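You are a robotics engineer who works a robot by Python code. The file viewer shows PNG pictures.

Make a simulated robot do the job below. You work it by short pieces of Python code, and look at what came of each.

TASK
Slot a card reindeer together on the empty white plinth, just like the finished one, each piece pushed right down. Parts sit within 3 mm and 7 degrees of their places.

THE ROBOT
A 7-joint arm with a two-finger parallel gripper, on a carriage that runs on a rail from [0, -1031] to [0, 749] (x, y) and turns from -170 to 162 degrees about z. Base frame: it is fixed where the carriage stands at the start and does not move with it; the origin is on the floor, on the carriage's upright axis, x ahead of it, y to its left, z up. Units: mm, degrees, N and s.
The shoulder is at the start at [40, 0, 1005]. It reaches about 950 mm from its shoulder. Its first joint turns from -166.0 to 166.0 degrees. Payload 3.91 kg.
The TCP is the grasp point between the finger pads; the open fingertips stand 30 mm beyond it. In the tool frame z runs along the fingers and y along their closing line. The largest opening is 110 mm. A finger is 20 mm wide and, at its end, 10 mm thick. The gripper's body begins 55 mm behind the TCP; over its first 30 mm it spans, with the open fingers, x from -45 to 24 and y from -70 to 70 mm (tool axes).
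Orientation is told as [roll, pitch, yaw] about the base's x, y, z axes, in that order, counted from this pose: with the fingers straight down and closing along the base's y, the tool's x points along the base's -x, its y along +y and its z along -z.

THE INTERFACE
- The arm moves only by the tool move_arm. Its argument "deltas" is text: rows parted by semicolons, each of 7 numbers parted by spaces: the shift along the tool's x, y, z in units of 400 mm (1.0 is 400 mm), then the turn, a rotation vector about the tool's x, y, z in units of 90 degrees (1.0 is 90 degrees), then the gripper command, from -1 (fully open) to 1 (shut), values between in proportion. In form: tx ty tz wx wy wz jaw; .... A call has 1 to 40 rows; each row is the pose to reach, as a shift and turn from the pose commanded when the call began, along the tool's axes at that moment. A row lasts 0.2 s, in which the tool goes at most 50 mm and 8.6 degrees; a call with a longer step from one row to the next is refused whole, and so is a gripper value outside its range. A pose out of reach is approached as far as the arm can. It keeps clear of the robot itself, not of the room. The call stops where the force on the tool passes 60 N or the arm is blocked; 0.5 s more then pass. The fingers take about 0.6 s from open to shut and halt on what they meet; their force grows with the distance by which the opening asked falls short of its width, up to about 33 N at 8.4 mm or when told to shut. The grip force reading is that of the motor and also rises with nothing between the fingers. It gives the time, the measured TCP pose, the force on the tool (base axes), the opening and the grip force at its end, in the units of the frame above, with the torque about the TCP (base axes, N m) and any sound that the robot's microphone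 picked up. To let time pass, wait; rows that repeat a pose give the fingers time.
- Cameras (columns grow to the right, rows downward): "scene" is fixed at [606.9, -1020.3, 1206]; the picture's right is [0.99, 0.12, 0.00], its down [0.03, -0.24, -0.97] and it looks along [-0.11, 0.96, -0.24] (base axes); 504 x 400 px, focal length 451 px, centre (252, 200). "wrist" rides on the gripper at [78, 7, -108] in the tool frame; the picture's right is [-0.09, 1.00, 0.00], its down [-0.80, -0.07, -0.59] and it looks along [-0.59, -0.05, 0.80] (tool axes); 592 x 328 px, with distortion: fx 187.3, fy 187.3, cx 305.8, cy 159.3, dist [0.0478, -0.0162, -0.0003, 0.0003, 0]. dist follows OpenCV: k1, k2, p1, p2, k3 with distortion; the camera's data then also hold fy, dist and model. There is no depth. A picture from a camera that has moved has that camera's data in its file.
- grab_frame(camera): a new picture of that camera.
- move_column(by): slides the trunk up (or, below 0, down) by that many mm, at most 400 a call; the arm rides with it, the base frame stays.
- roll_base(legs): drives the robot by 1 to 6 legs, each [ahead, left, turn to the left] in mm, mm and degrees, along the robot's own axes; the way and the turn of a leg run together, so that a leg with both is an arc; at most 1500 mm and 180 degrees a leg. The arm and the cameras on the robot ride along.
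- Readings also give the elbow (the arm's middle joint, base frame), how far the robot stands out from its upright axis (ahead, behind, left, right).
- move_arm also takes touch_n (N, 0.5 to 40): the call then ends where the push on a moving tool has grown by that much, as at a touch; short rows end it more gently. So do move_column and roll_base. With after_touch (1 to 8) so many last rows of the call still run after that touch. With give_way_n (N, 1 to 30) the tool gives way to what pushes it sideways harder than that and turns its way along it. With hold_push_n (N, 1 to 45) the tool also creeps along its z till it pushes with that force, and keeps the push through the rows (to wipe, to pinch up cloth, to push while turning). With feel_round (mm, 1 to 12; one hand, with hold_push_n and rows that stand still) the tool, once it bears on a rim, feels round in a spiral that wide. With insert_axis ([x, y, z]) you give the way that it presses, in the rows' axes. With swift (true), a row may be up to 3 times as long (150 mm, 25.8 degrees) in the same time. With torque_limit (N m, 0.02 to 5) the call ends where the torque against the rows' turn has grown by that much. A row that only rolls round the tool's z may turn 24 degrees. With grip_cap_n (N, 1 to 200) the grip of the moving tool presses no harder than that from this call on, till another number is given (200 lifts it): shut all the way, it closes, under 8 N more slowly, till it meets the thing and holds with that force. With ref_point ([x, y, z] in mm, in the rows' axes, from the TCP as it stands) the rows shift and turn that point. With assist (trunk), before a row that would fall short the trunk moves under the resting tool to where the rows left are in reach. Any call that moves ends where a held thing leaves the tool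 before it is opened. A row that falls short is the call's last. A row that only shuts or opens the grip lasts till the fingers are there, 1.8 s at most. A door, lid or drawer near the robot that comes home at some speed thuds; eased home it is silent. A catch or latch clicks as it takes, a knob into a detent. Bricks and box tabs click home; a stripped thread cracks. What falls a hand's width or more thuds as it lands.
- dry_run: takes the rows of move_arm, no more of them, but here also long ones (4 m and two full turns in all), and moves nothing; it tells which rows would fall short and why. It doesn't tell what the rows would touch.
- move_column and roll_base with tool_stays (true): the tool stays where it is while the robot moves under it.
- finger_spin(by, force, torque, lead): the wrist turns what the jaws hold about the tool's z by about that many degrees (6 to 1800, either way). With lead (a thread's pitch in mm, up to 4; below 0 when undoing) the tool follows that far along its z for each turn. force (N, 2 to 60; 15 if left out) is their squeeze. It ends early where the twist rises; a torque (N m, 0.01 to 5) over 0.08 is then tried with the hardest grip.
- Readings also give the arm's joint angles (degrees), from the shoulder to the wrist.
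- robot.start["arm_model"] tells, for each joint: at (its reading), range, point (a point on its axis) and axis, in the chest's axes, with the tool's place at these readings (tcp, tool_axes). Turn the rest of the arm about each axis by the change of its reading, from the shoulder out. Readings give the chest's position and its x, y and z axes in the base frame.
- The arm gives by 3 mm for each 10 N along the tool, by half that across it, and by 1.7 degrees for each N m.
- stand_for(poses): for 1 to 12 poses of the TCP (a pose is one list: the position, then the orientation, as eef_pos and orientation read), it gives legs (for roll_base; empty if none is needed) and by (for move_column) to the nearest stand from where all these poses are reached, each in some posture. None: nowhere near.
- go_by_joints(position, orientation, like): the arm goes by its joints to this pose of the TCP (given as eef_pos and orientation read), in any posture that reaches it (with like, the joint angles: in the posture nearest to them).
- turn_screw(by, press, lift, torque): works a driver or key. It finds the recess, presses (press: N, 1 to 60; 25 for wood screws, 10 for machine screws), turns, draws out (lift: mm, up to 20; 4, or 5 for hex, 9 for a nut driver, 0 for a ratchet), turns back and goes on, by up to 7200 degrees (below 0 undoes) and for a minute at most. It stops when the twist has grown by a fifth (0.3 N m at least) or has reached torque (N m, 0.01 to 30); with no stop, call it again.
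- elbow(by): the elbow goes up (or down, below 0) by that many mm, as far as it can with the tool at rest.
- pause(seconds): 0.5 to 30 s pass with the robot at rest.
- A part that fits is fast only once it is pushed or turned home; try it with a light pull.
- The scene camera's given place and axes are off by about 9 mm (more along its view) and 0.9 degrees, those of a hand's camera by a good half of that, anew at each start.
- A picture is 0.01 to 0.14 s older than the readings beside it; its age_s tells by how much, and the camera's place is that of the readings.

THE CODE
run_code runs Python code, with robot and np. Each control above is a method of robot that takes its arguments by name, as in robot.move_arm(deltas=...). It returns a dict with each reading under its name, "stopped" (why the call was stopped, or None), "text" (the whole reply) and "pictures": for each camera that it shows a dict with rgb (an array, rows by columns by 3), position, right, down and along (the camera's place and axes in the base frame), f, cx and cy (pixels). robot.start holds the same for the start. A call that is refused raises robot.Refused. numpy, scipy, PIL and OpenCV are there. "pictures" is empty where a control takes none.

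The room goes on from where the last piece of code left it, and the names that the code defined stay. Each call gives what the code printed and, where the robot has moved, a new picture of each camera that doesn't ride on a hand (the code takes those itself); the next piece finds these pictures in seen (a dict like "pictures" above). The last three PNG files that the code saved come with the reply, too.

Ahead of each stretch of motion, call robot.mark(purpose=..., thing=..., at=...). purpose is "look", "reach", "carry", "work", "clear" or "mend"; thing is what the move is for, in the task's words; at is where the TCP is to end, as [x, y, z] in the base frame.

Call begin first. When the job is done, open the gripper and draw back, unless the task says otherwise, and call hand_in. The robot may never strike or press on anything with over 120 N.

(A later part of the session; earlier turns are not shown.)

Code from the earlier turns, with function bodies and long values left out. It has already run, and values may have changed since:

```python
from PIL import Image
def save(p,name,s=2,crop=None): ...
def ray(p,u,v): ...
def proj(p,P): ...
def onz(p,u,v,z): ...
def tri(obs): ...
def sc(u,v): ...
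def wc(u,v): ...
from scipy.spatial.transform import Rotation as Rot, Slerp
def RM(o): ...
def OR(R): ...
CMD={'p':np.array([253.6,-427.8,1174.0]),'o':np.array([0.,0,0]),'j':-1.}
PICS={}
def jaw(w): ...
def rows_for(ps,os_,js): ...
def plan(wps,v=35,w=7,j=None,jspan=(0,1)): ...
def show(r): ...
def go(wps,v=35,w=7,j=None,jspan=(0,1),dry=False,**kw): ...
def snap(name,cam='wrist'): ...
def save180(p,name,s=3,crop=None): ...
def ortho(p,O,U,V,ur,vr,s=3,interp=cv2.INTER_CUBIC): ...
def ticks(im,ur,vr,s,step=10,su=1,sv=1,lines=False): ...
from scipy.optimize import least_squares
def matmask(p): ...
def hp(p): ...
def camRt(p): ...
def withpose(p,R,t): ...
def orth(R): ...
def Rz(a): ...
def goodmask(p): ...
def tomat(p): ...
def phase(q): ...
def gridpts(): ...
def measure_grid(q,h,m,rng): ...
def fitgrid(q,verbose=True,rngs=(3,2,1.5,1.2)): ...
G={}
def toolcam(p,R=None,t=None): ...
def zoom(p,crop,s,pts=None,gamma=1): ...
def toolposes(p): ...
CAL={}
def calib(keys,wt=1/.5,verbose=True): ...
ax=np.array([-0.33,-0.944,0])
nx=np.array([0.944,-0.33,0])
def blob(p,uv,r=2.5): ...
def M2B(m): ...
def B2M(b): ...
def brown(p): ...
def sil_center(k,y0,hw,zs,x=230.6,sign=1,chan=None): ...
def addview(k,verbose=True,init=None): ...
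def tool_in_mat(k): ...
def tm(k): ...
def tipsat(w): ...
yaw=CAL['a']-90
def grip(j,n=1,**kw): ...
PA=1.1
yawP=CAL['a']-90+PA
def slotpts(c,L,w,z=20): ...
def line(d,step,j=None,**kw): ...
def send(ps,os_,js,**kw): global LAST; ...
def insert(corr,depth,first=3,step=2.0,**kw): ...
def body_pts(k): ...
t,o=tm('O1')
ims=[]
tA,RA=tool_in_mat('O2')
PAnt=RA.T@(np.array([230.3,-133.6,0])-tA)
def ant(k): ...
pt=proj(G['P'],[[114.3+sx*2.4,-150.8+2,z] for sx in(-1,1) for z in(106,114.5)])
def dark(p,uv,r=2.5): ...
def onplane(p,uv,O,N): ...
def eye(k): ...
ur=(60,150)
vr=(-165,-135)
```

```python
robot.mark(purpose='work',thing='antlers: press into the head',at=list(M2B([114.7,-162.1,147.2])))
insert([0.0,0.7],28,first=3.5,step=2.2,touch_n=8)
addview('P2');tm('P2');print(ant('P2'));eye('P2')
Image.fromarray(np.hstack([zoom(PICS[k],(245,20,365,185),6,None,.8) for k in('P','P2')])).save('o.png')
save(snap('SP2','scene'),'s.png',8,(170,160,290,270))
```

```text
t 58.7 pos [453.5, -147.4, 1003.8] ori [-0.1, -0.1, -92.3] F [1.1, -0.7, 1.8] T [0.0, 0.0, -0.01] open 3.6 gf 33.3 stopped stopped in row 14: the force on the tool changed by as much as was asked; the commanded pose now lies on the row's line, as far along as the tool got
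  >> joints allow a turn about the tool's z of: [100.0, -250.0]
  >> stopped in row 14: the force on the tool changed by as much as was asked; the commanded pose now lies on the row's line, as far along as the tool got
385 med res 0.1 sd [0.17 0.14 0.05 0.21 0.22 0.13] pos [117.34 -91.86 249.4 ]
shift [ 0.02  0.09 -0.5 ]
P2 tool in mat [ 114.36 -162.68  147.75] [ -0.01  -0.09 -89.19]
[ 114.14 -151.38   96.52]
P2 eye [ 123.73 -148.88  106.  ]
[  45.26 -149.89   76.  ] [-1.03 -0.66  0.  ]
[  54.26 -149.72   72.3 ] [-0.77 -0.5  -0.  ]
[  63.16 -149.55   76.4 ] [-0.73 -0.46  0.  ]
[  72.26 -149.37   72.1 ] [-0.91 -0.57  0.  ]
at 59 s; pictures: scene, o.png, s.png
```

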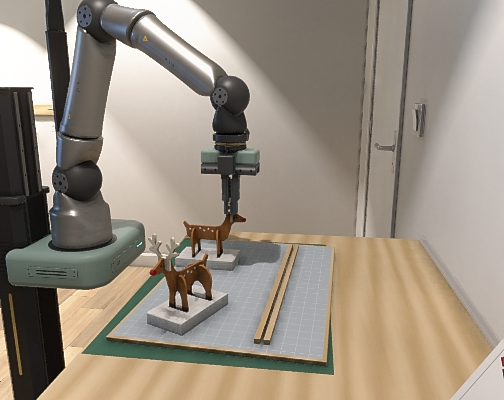

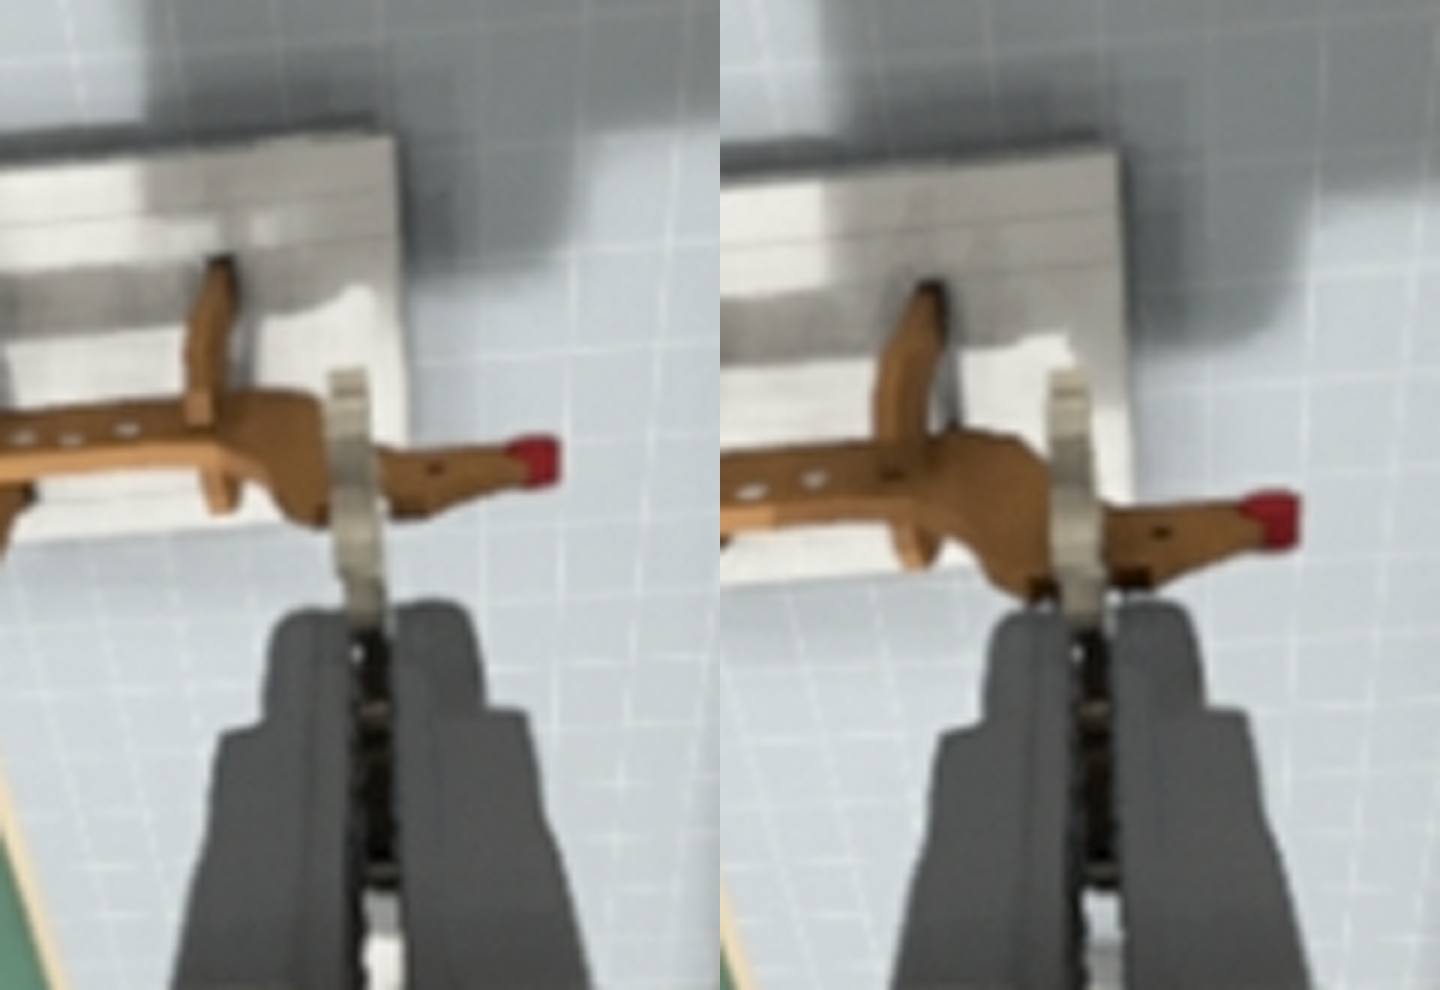

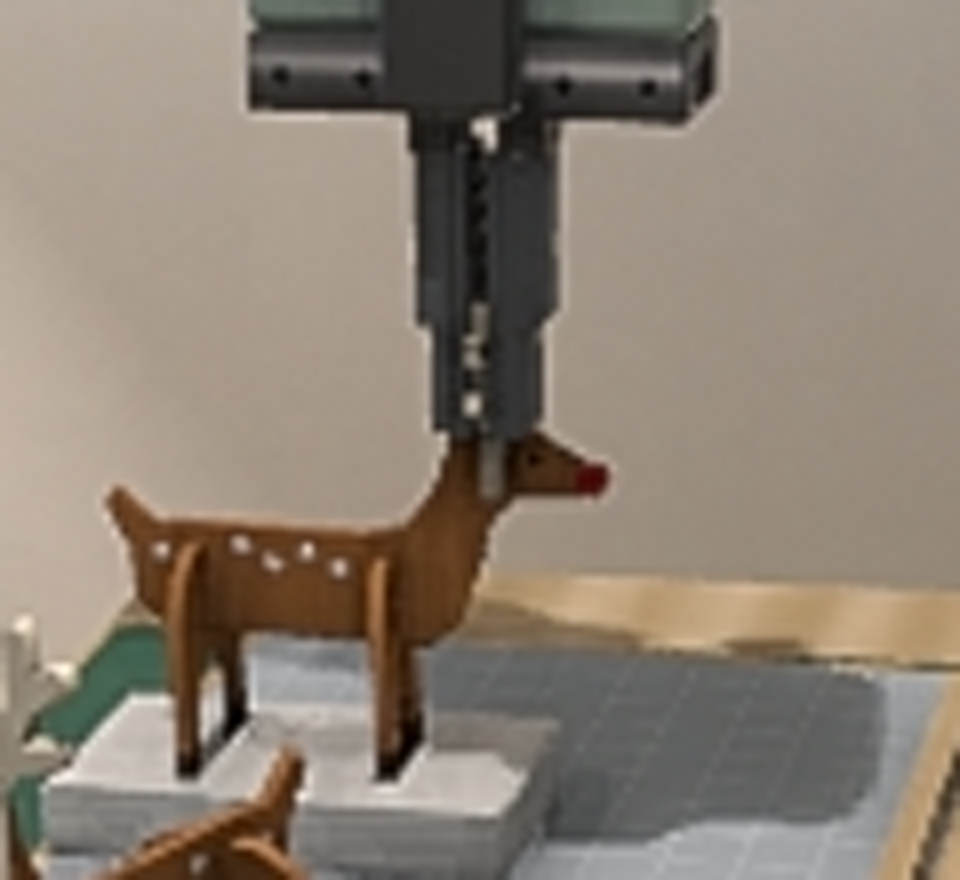

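```python
robot.mark(purpose='clear',thing='antlers',at=list(M2B([100,-170,205])))
grip(jaw(22))
addview('P3');tm('P3');eye('P3')
c=B2M(CMD['p'])
go([(M2B([c[0],c[1],186]),CMD['o']),(M2B([100,-170,205]),CMD['o'])],v=25)
addview('Q');tm('Q');eye('Q')
Image.fromarray(np.hstack([zoom(PICS[k],(215,20,365,185),6,None,.8) for k in('P3','Q')])).save('o.png')
def avg(cam,n=6):
    ps=[robot.grab_frame(camera=cam)['pictures'][cam] for _ in range(n)];p=dict(ps[0]);p['rgb']=np.mean([q['rgb'] for q in ps],0).round().astype(np.uint8);return p
SQ=avg('scene')
Image.fromarray(np.hstack([zoom(p,(175,190,255,275),10) for p in(PICS['SP'],SQ)])).save('s.png')
```

```text
t 59.3 pos [453.4, -147.4, 1003.7] ori [-0.1, -0.1, -91.8] F [-0.1, -1.3, 0.6] T [0.03, -0.01, -0.01] open 21.7 gf 0.1 stopped None
  >> mean force: [0.18, 0.29, 0.72]
  >> joints allow a turn about the tool's z of: [100.0, -250.0]
318 med res 0.099 sd [0.19 0.18 0.05 0.25 0.25 0.14] pos [116.69 -91.73 249.28]
shift [ 0.72 -0.63 -0.43]
P3 tool in mat [ 114.29 -162.6   147.64] [ -0.04  -0.1  -88.67]
P3 eye [ 124.93 -148.76  106.  ]
[  45.26 -149.89   76.  ] [-0.05 -0.54  0.  ]
[  54.26 -149.72   72.3 ] [ 0.26 -0.41  0.  ]
[  63.16 -149.55   76.4 ] [ 0.3  -0.29  0.  ]
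[  72.26 -149.37   72.1 ] [ 0.44 -0.37  0.  ]
t 60.8 pos [439.4, -154.6, 1060.2] ori [-0.1, -0.1, -91.8] F [0.3, 0.2, 0.3] T [-0.01, 0.03, 0.0] open 21.7 gf 0.1 stopped None
  >> joints allow a turn about the tool's z of: [100.0, -240.0]
324 med res 0.1 sd [0.26 0.26 0.08 0.44 0.42 0.21] pos [ 103.16 -100.2   305.41]
shift [ 0.67 -0.21 -0.72]
Q tool in mat [ 100.7  -171.05  203.76] [ -0.05  -0.09 -88.71]
Q eye [ 124.07 -148.73  106.  ]
[  45.26 -149.89   76.  ] [-0.13 -1.14  0.  ]
[  54.26 -149.72   72.3 ] [ 0.62 -0.2   0.  ]
[  63.16 -149.55   76.4 ] [ 0.46 -0.83  0.  ]
[  72.26 -149.37   72.1 ] [ 0.19 -0.15  0.  ]
at 61 s; pictures: scene, o.png, s.png
```

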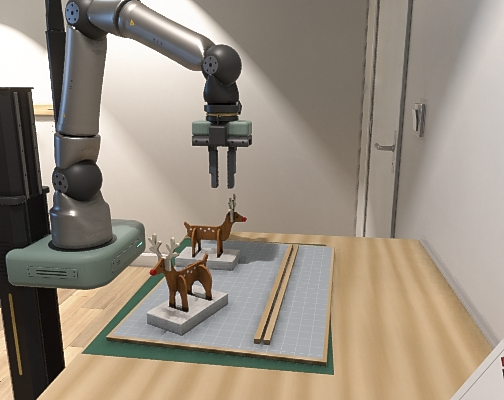

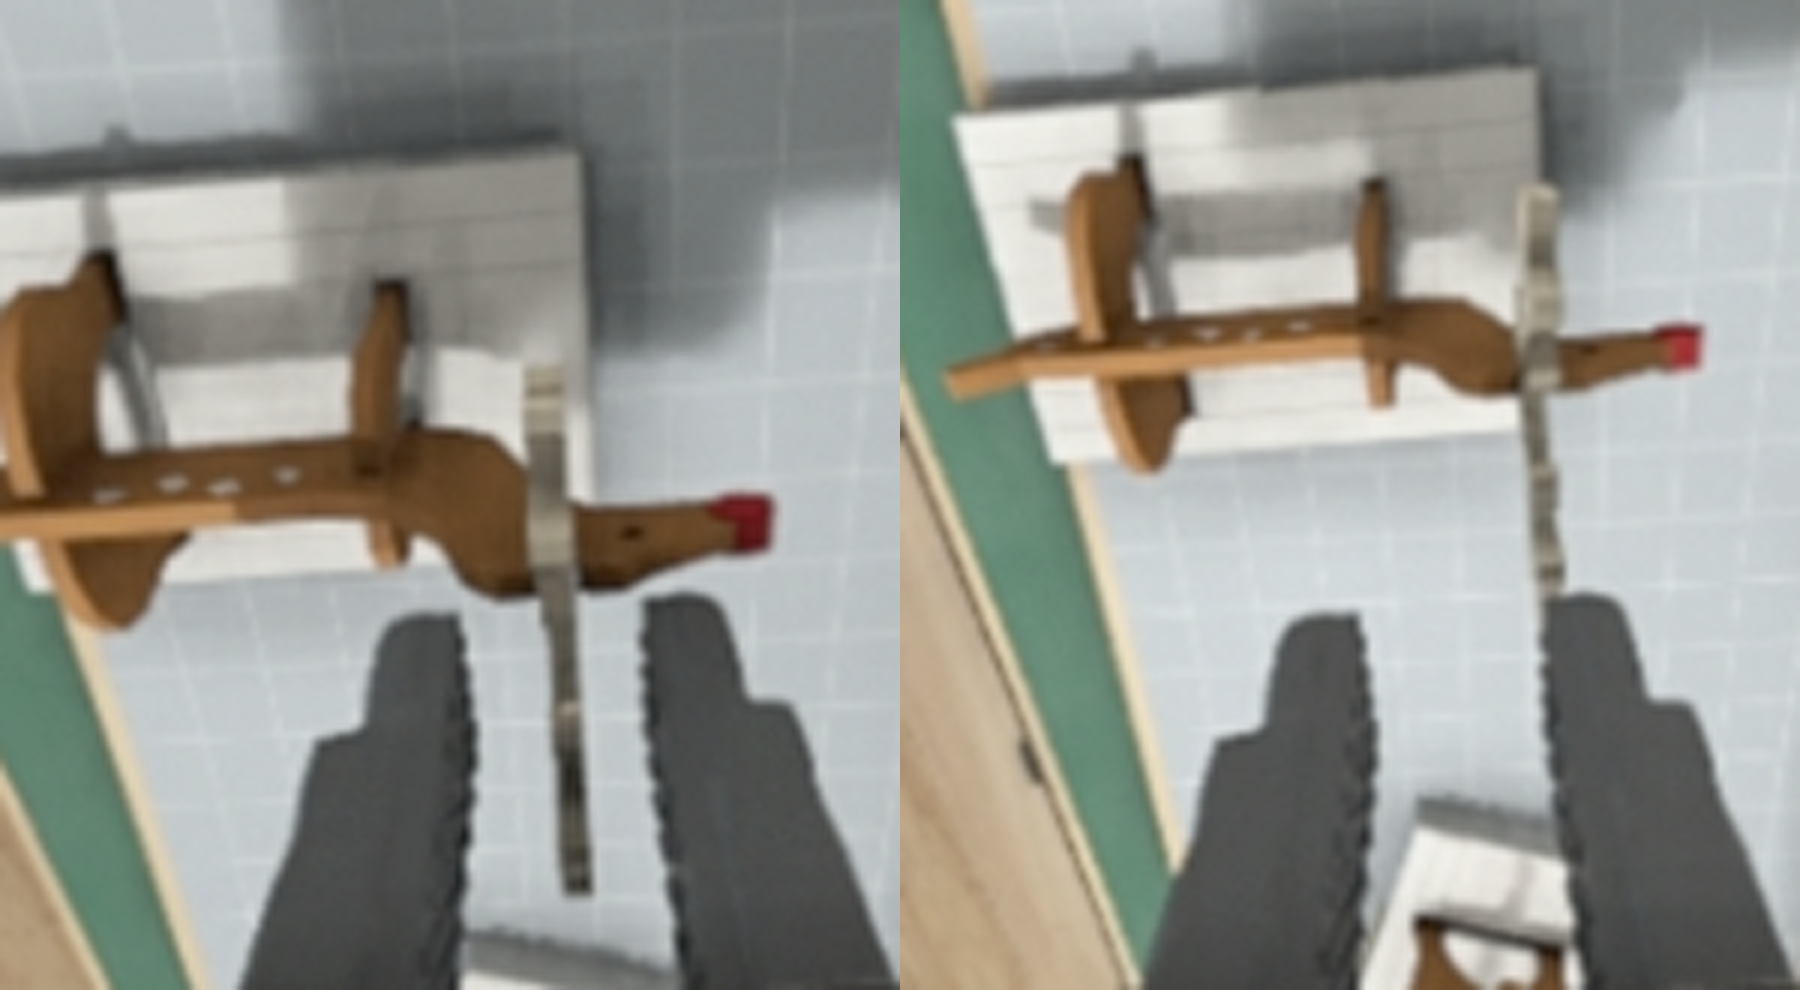

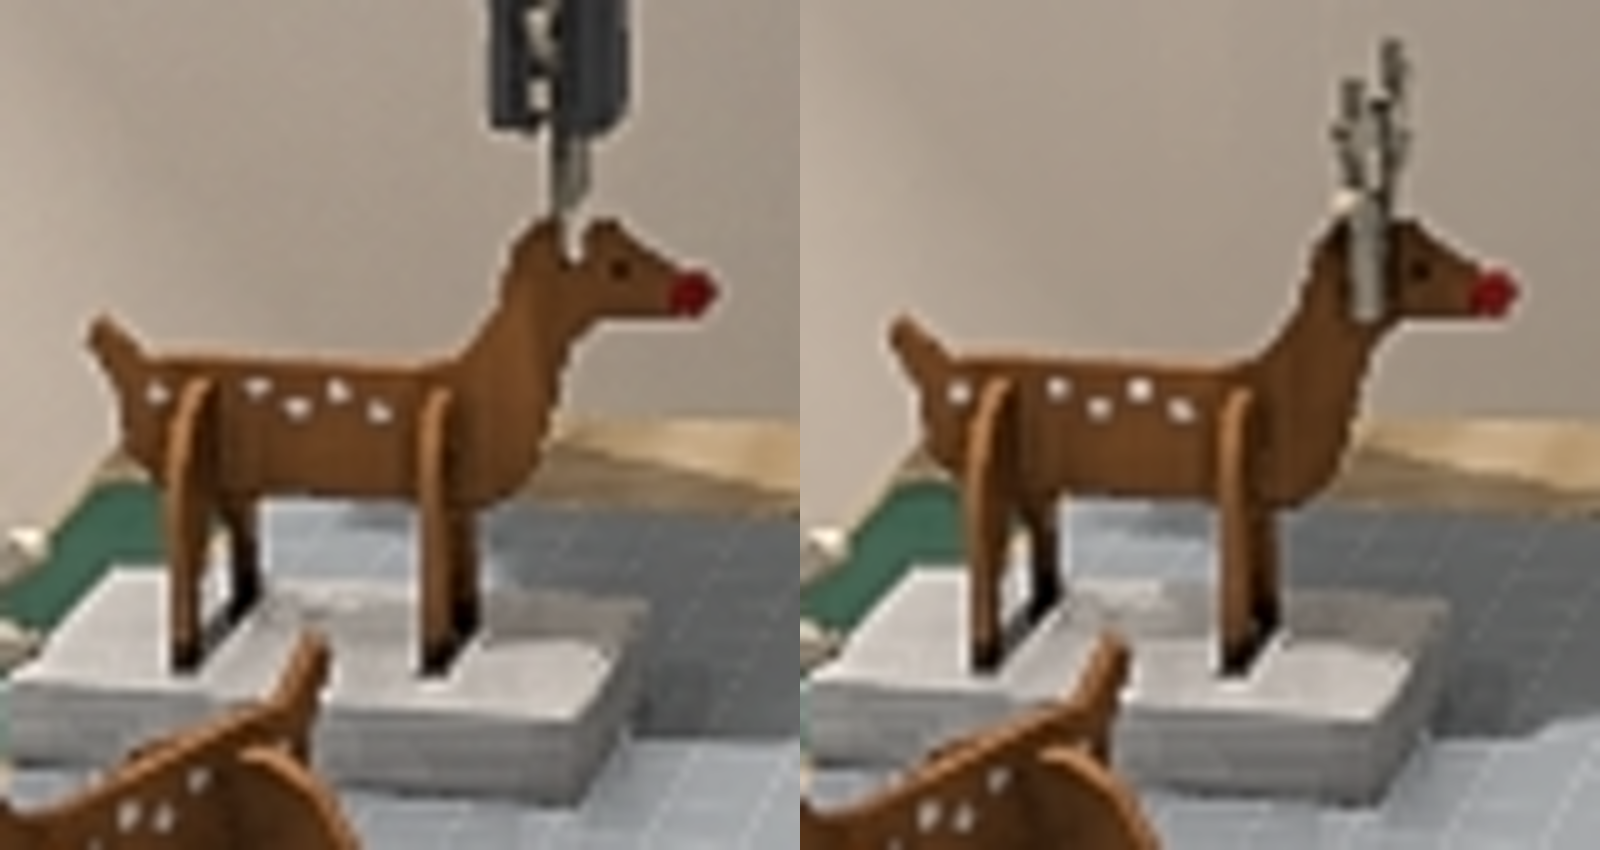

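```python
robot.mark(purpose='clear',thing='reindeer',at=[395,-175,1140])
go([([395,-175,1140],CMD['o'])],v=32,j=-1)
SF=avg('scene');WF=avg('wrist')
# register the scene camera on known mat points
obj=np.array([[230.3-12,-18,10],[124.45,-150.8,106]],float)
pl=lambda a,b,z:np.array([60.35,-151.8,z])+Rz(PA)@[a,b,0]
def s10(u,v): return [175+(u-800+.5)/10-.5,190+(v+.5)/10-.5]
def s5(u,v): return [100+(u+.5)/5-.5,200+(v+.5)/5-.5]
def s14(u,v): return [140+(u+.5)/14-.5,225+(v+.5)/14-.5]
nose_new=np.array([60.35,-151.8,52])+Rz(91.1)@[0,-313+233.95,49]
nose_old=np.array([105,-354.5,0])+ax*105+nx*(-1.0)+[0,0,101]
P=np.array([pl(61.3,-36,20),pl(61.3,36,20),nose_new,nose_old,[218.3,-442,10],[242.3,-442,10],[242.3,-18,10]])
uv=np.array([s10(1372,724),s10(1450,603),s10(1492,295),s14(183,662),s5(772,697),s5(851,703),s5(993,228)])
q=tomat(SF);R,t=camRt(q)
mk=lambda x:withpose(q,Rot.from_rotvec(x[:3]/500).as_matrix()@R,t+x[3:])
s=least_squares(lambda x:np.r_[(proj(mk(x),P)-uv).ravel(),x[3:]/30],np.zeros(6),loss='soft_l1');q=mk(s.x);print(s.fun[:14].round(1))
N_new=Rz(PA)@[1,0,0]
def tipz(uv,c,lat,side):
    o,d=ray(q,*uv);X=c+lat*side*17.3;k=((X-o)[:2]@d[:2])/(d[:2]@d[:2]);return (o+k*d)[2]
cn=np.array([114.5,-150.9,0]);co=np.array([105,-354.5,0])+ax*80-nx*1.0
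print('new tips',tipz(s10(1352,76),cn,Rz(PA)@[0,1,0],-1),tipz(s10(1393,36),cn,Rz(PA)@[0,1,0],1))
print('finished tips',tipz(s14(203,115),co,nx,-1),tipz(s14(460,168),co,nx,1))
save(SF,'s.png',7,(130,180,310,345));save(WF,'o.png',3,(100,0,520,200))
```

```text
t 62.0 pos [396.5, -175.4, 1139.2] ori [0.1, -0.1, -91.9] F [0.0, 0.4, -0.5] T [0.03, 0.02, 0.01] open 110.1 gf 0.0 stopped None
  >> joints allow a turn about the tool's z of: [100.0, -230.0]
[-0.3 -0.1 -0.8  0.1  0.8  0.2 -0.1  0.2 -0.3 -0.7  0.3  0.3  0.3 -0.1]
new tips 149.80591480818828 150.3625845568904
finished tips 150.29644155747067 151.14682324883918
at 62 s; pictures: scene, s.png, o.png
```

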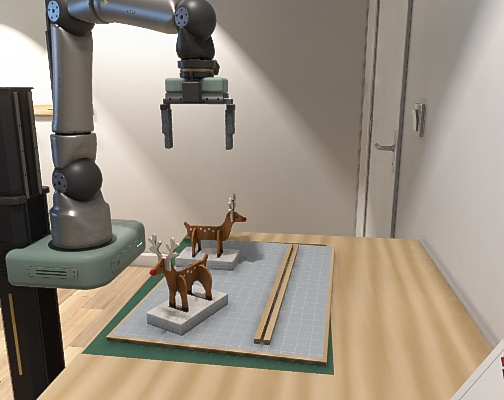

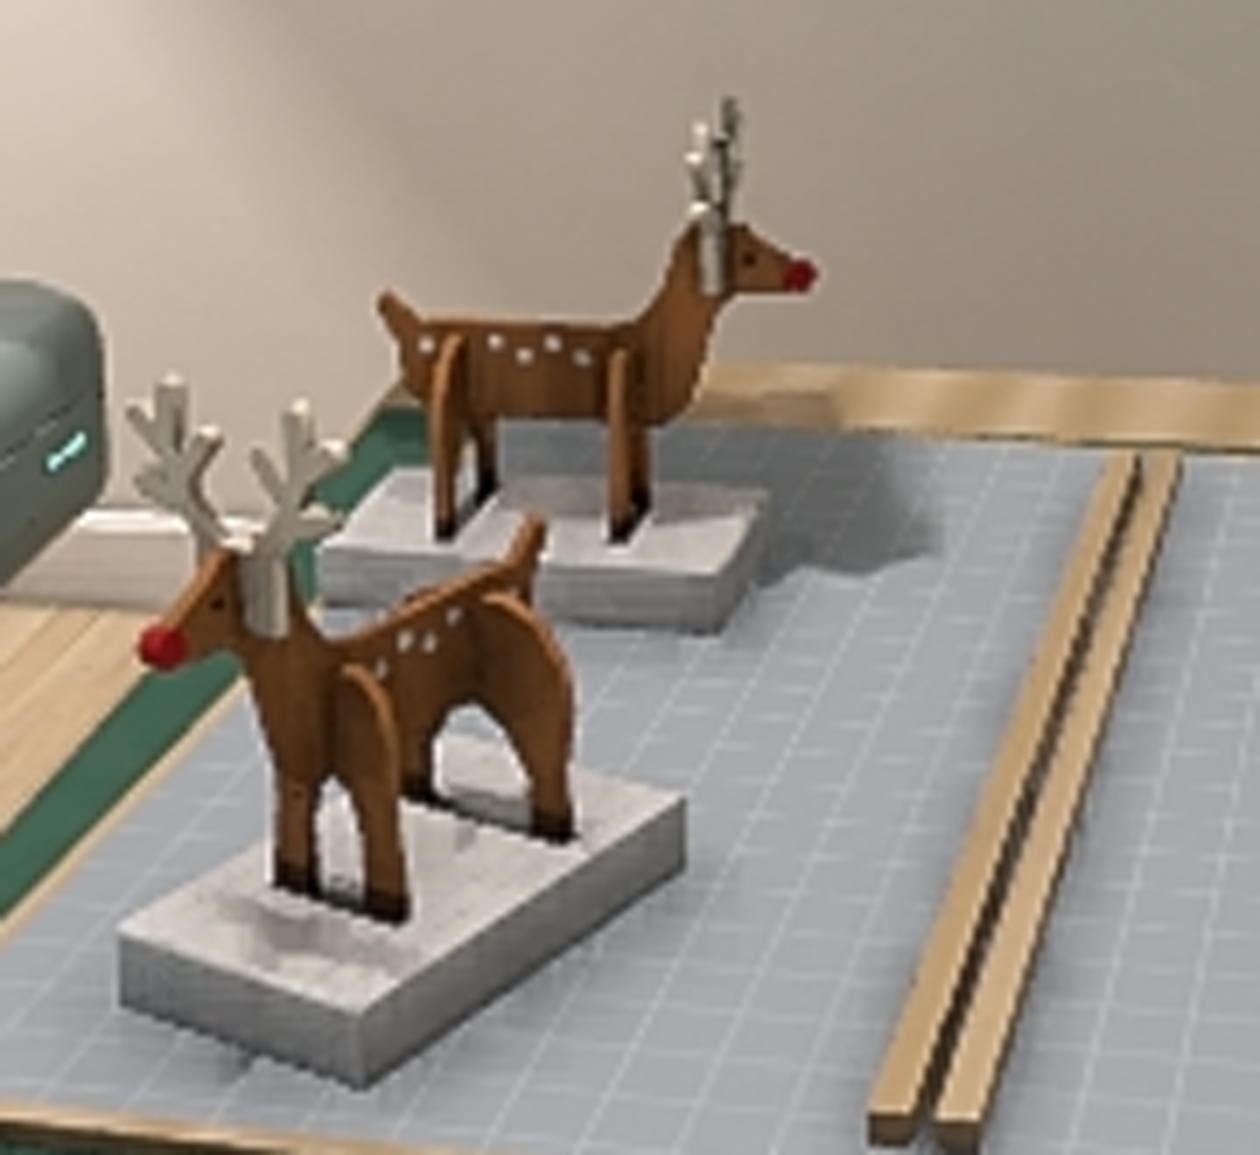

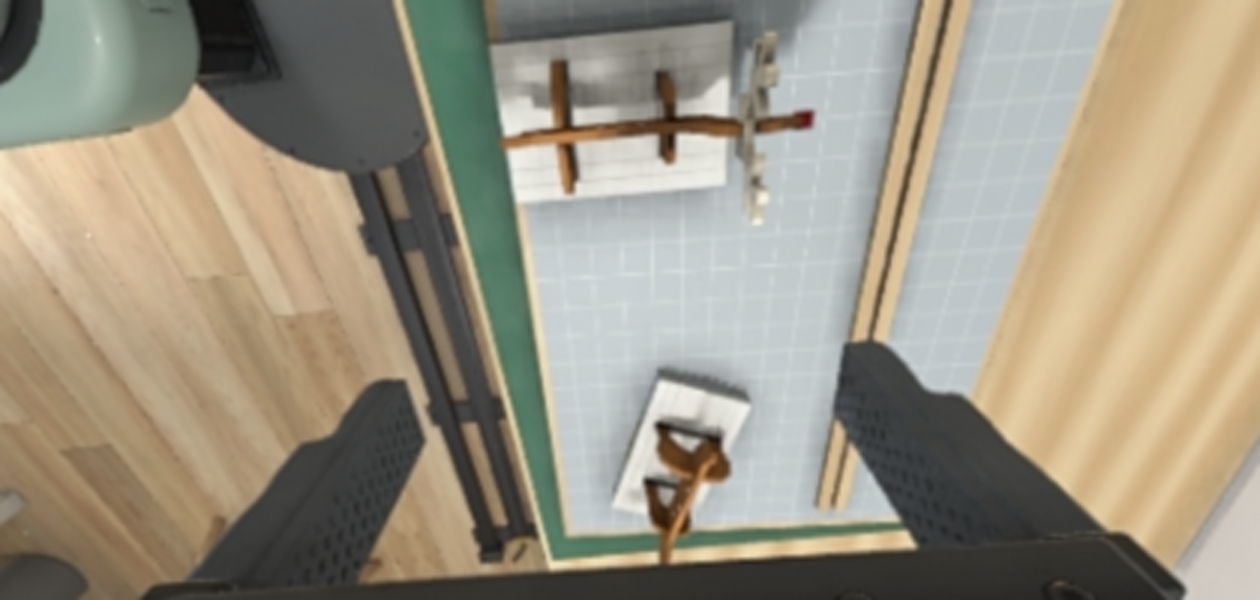

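Request:
hand_in()

```text
Handed in.
```

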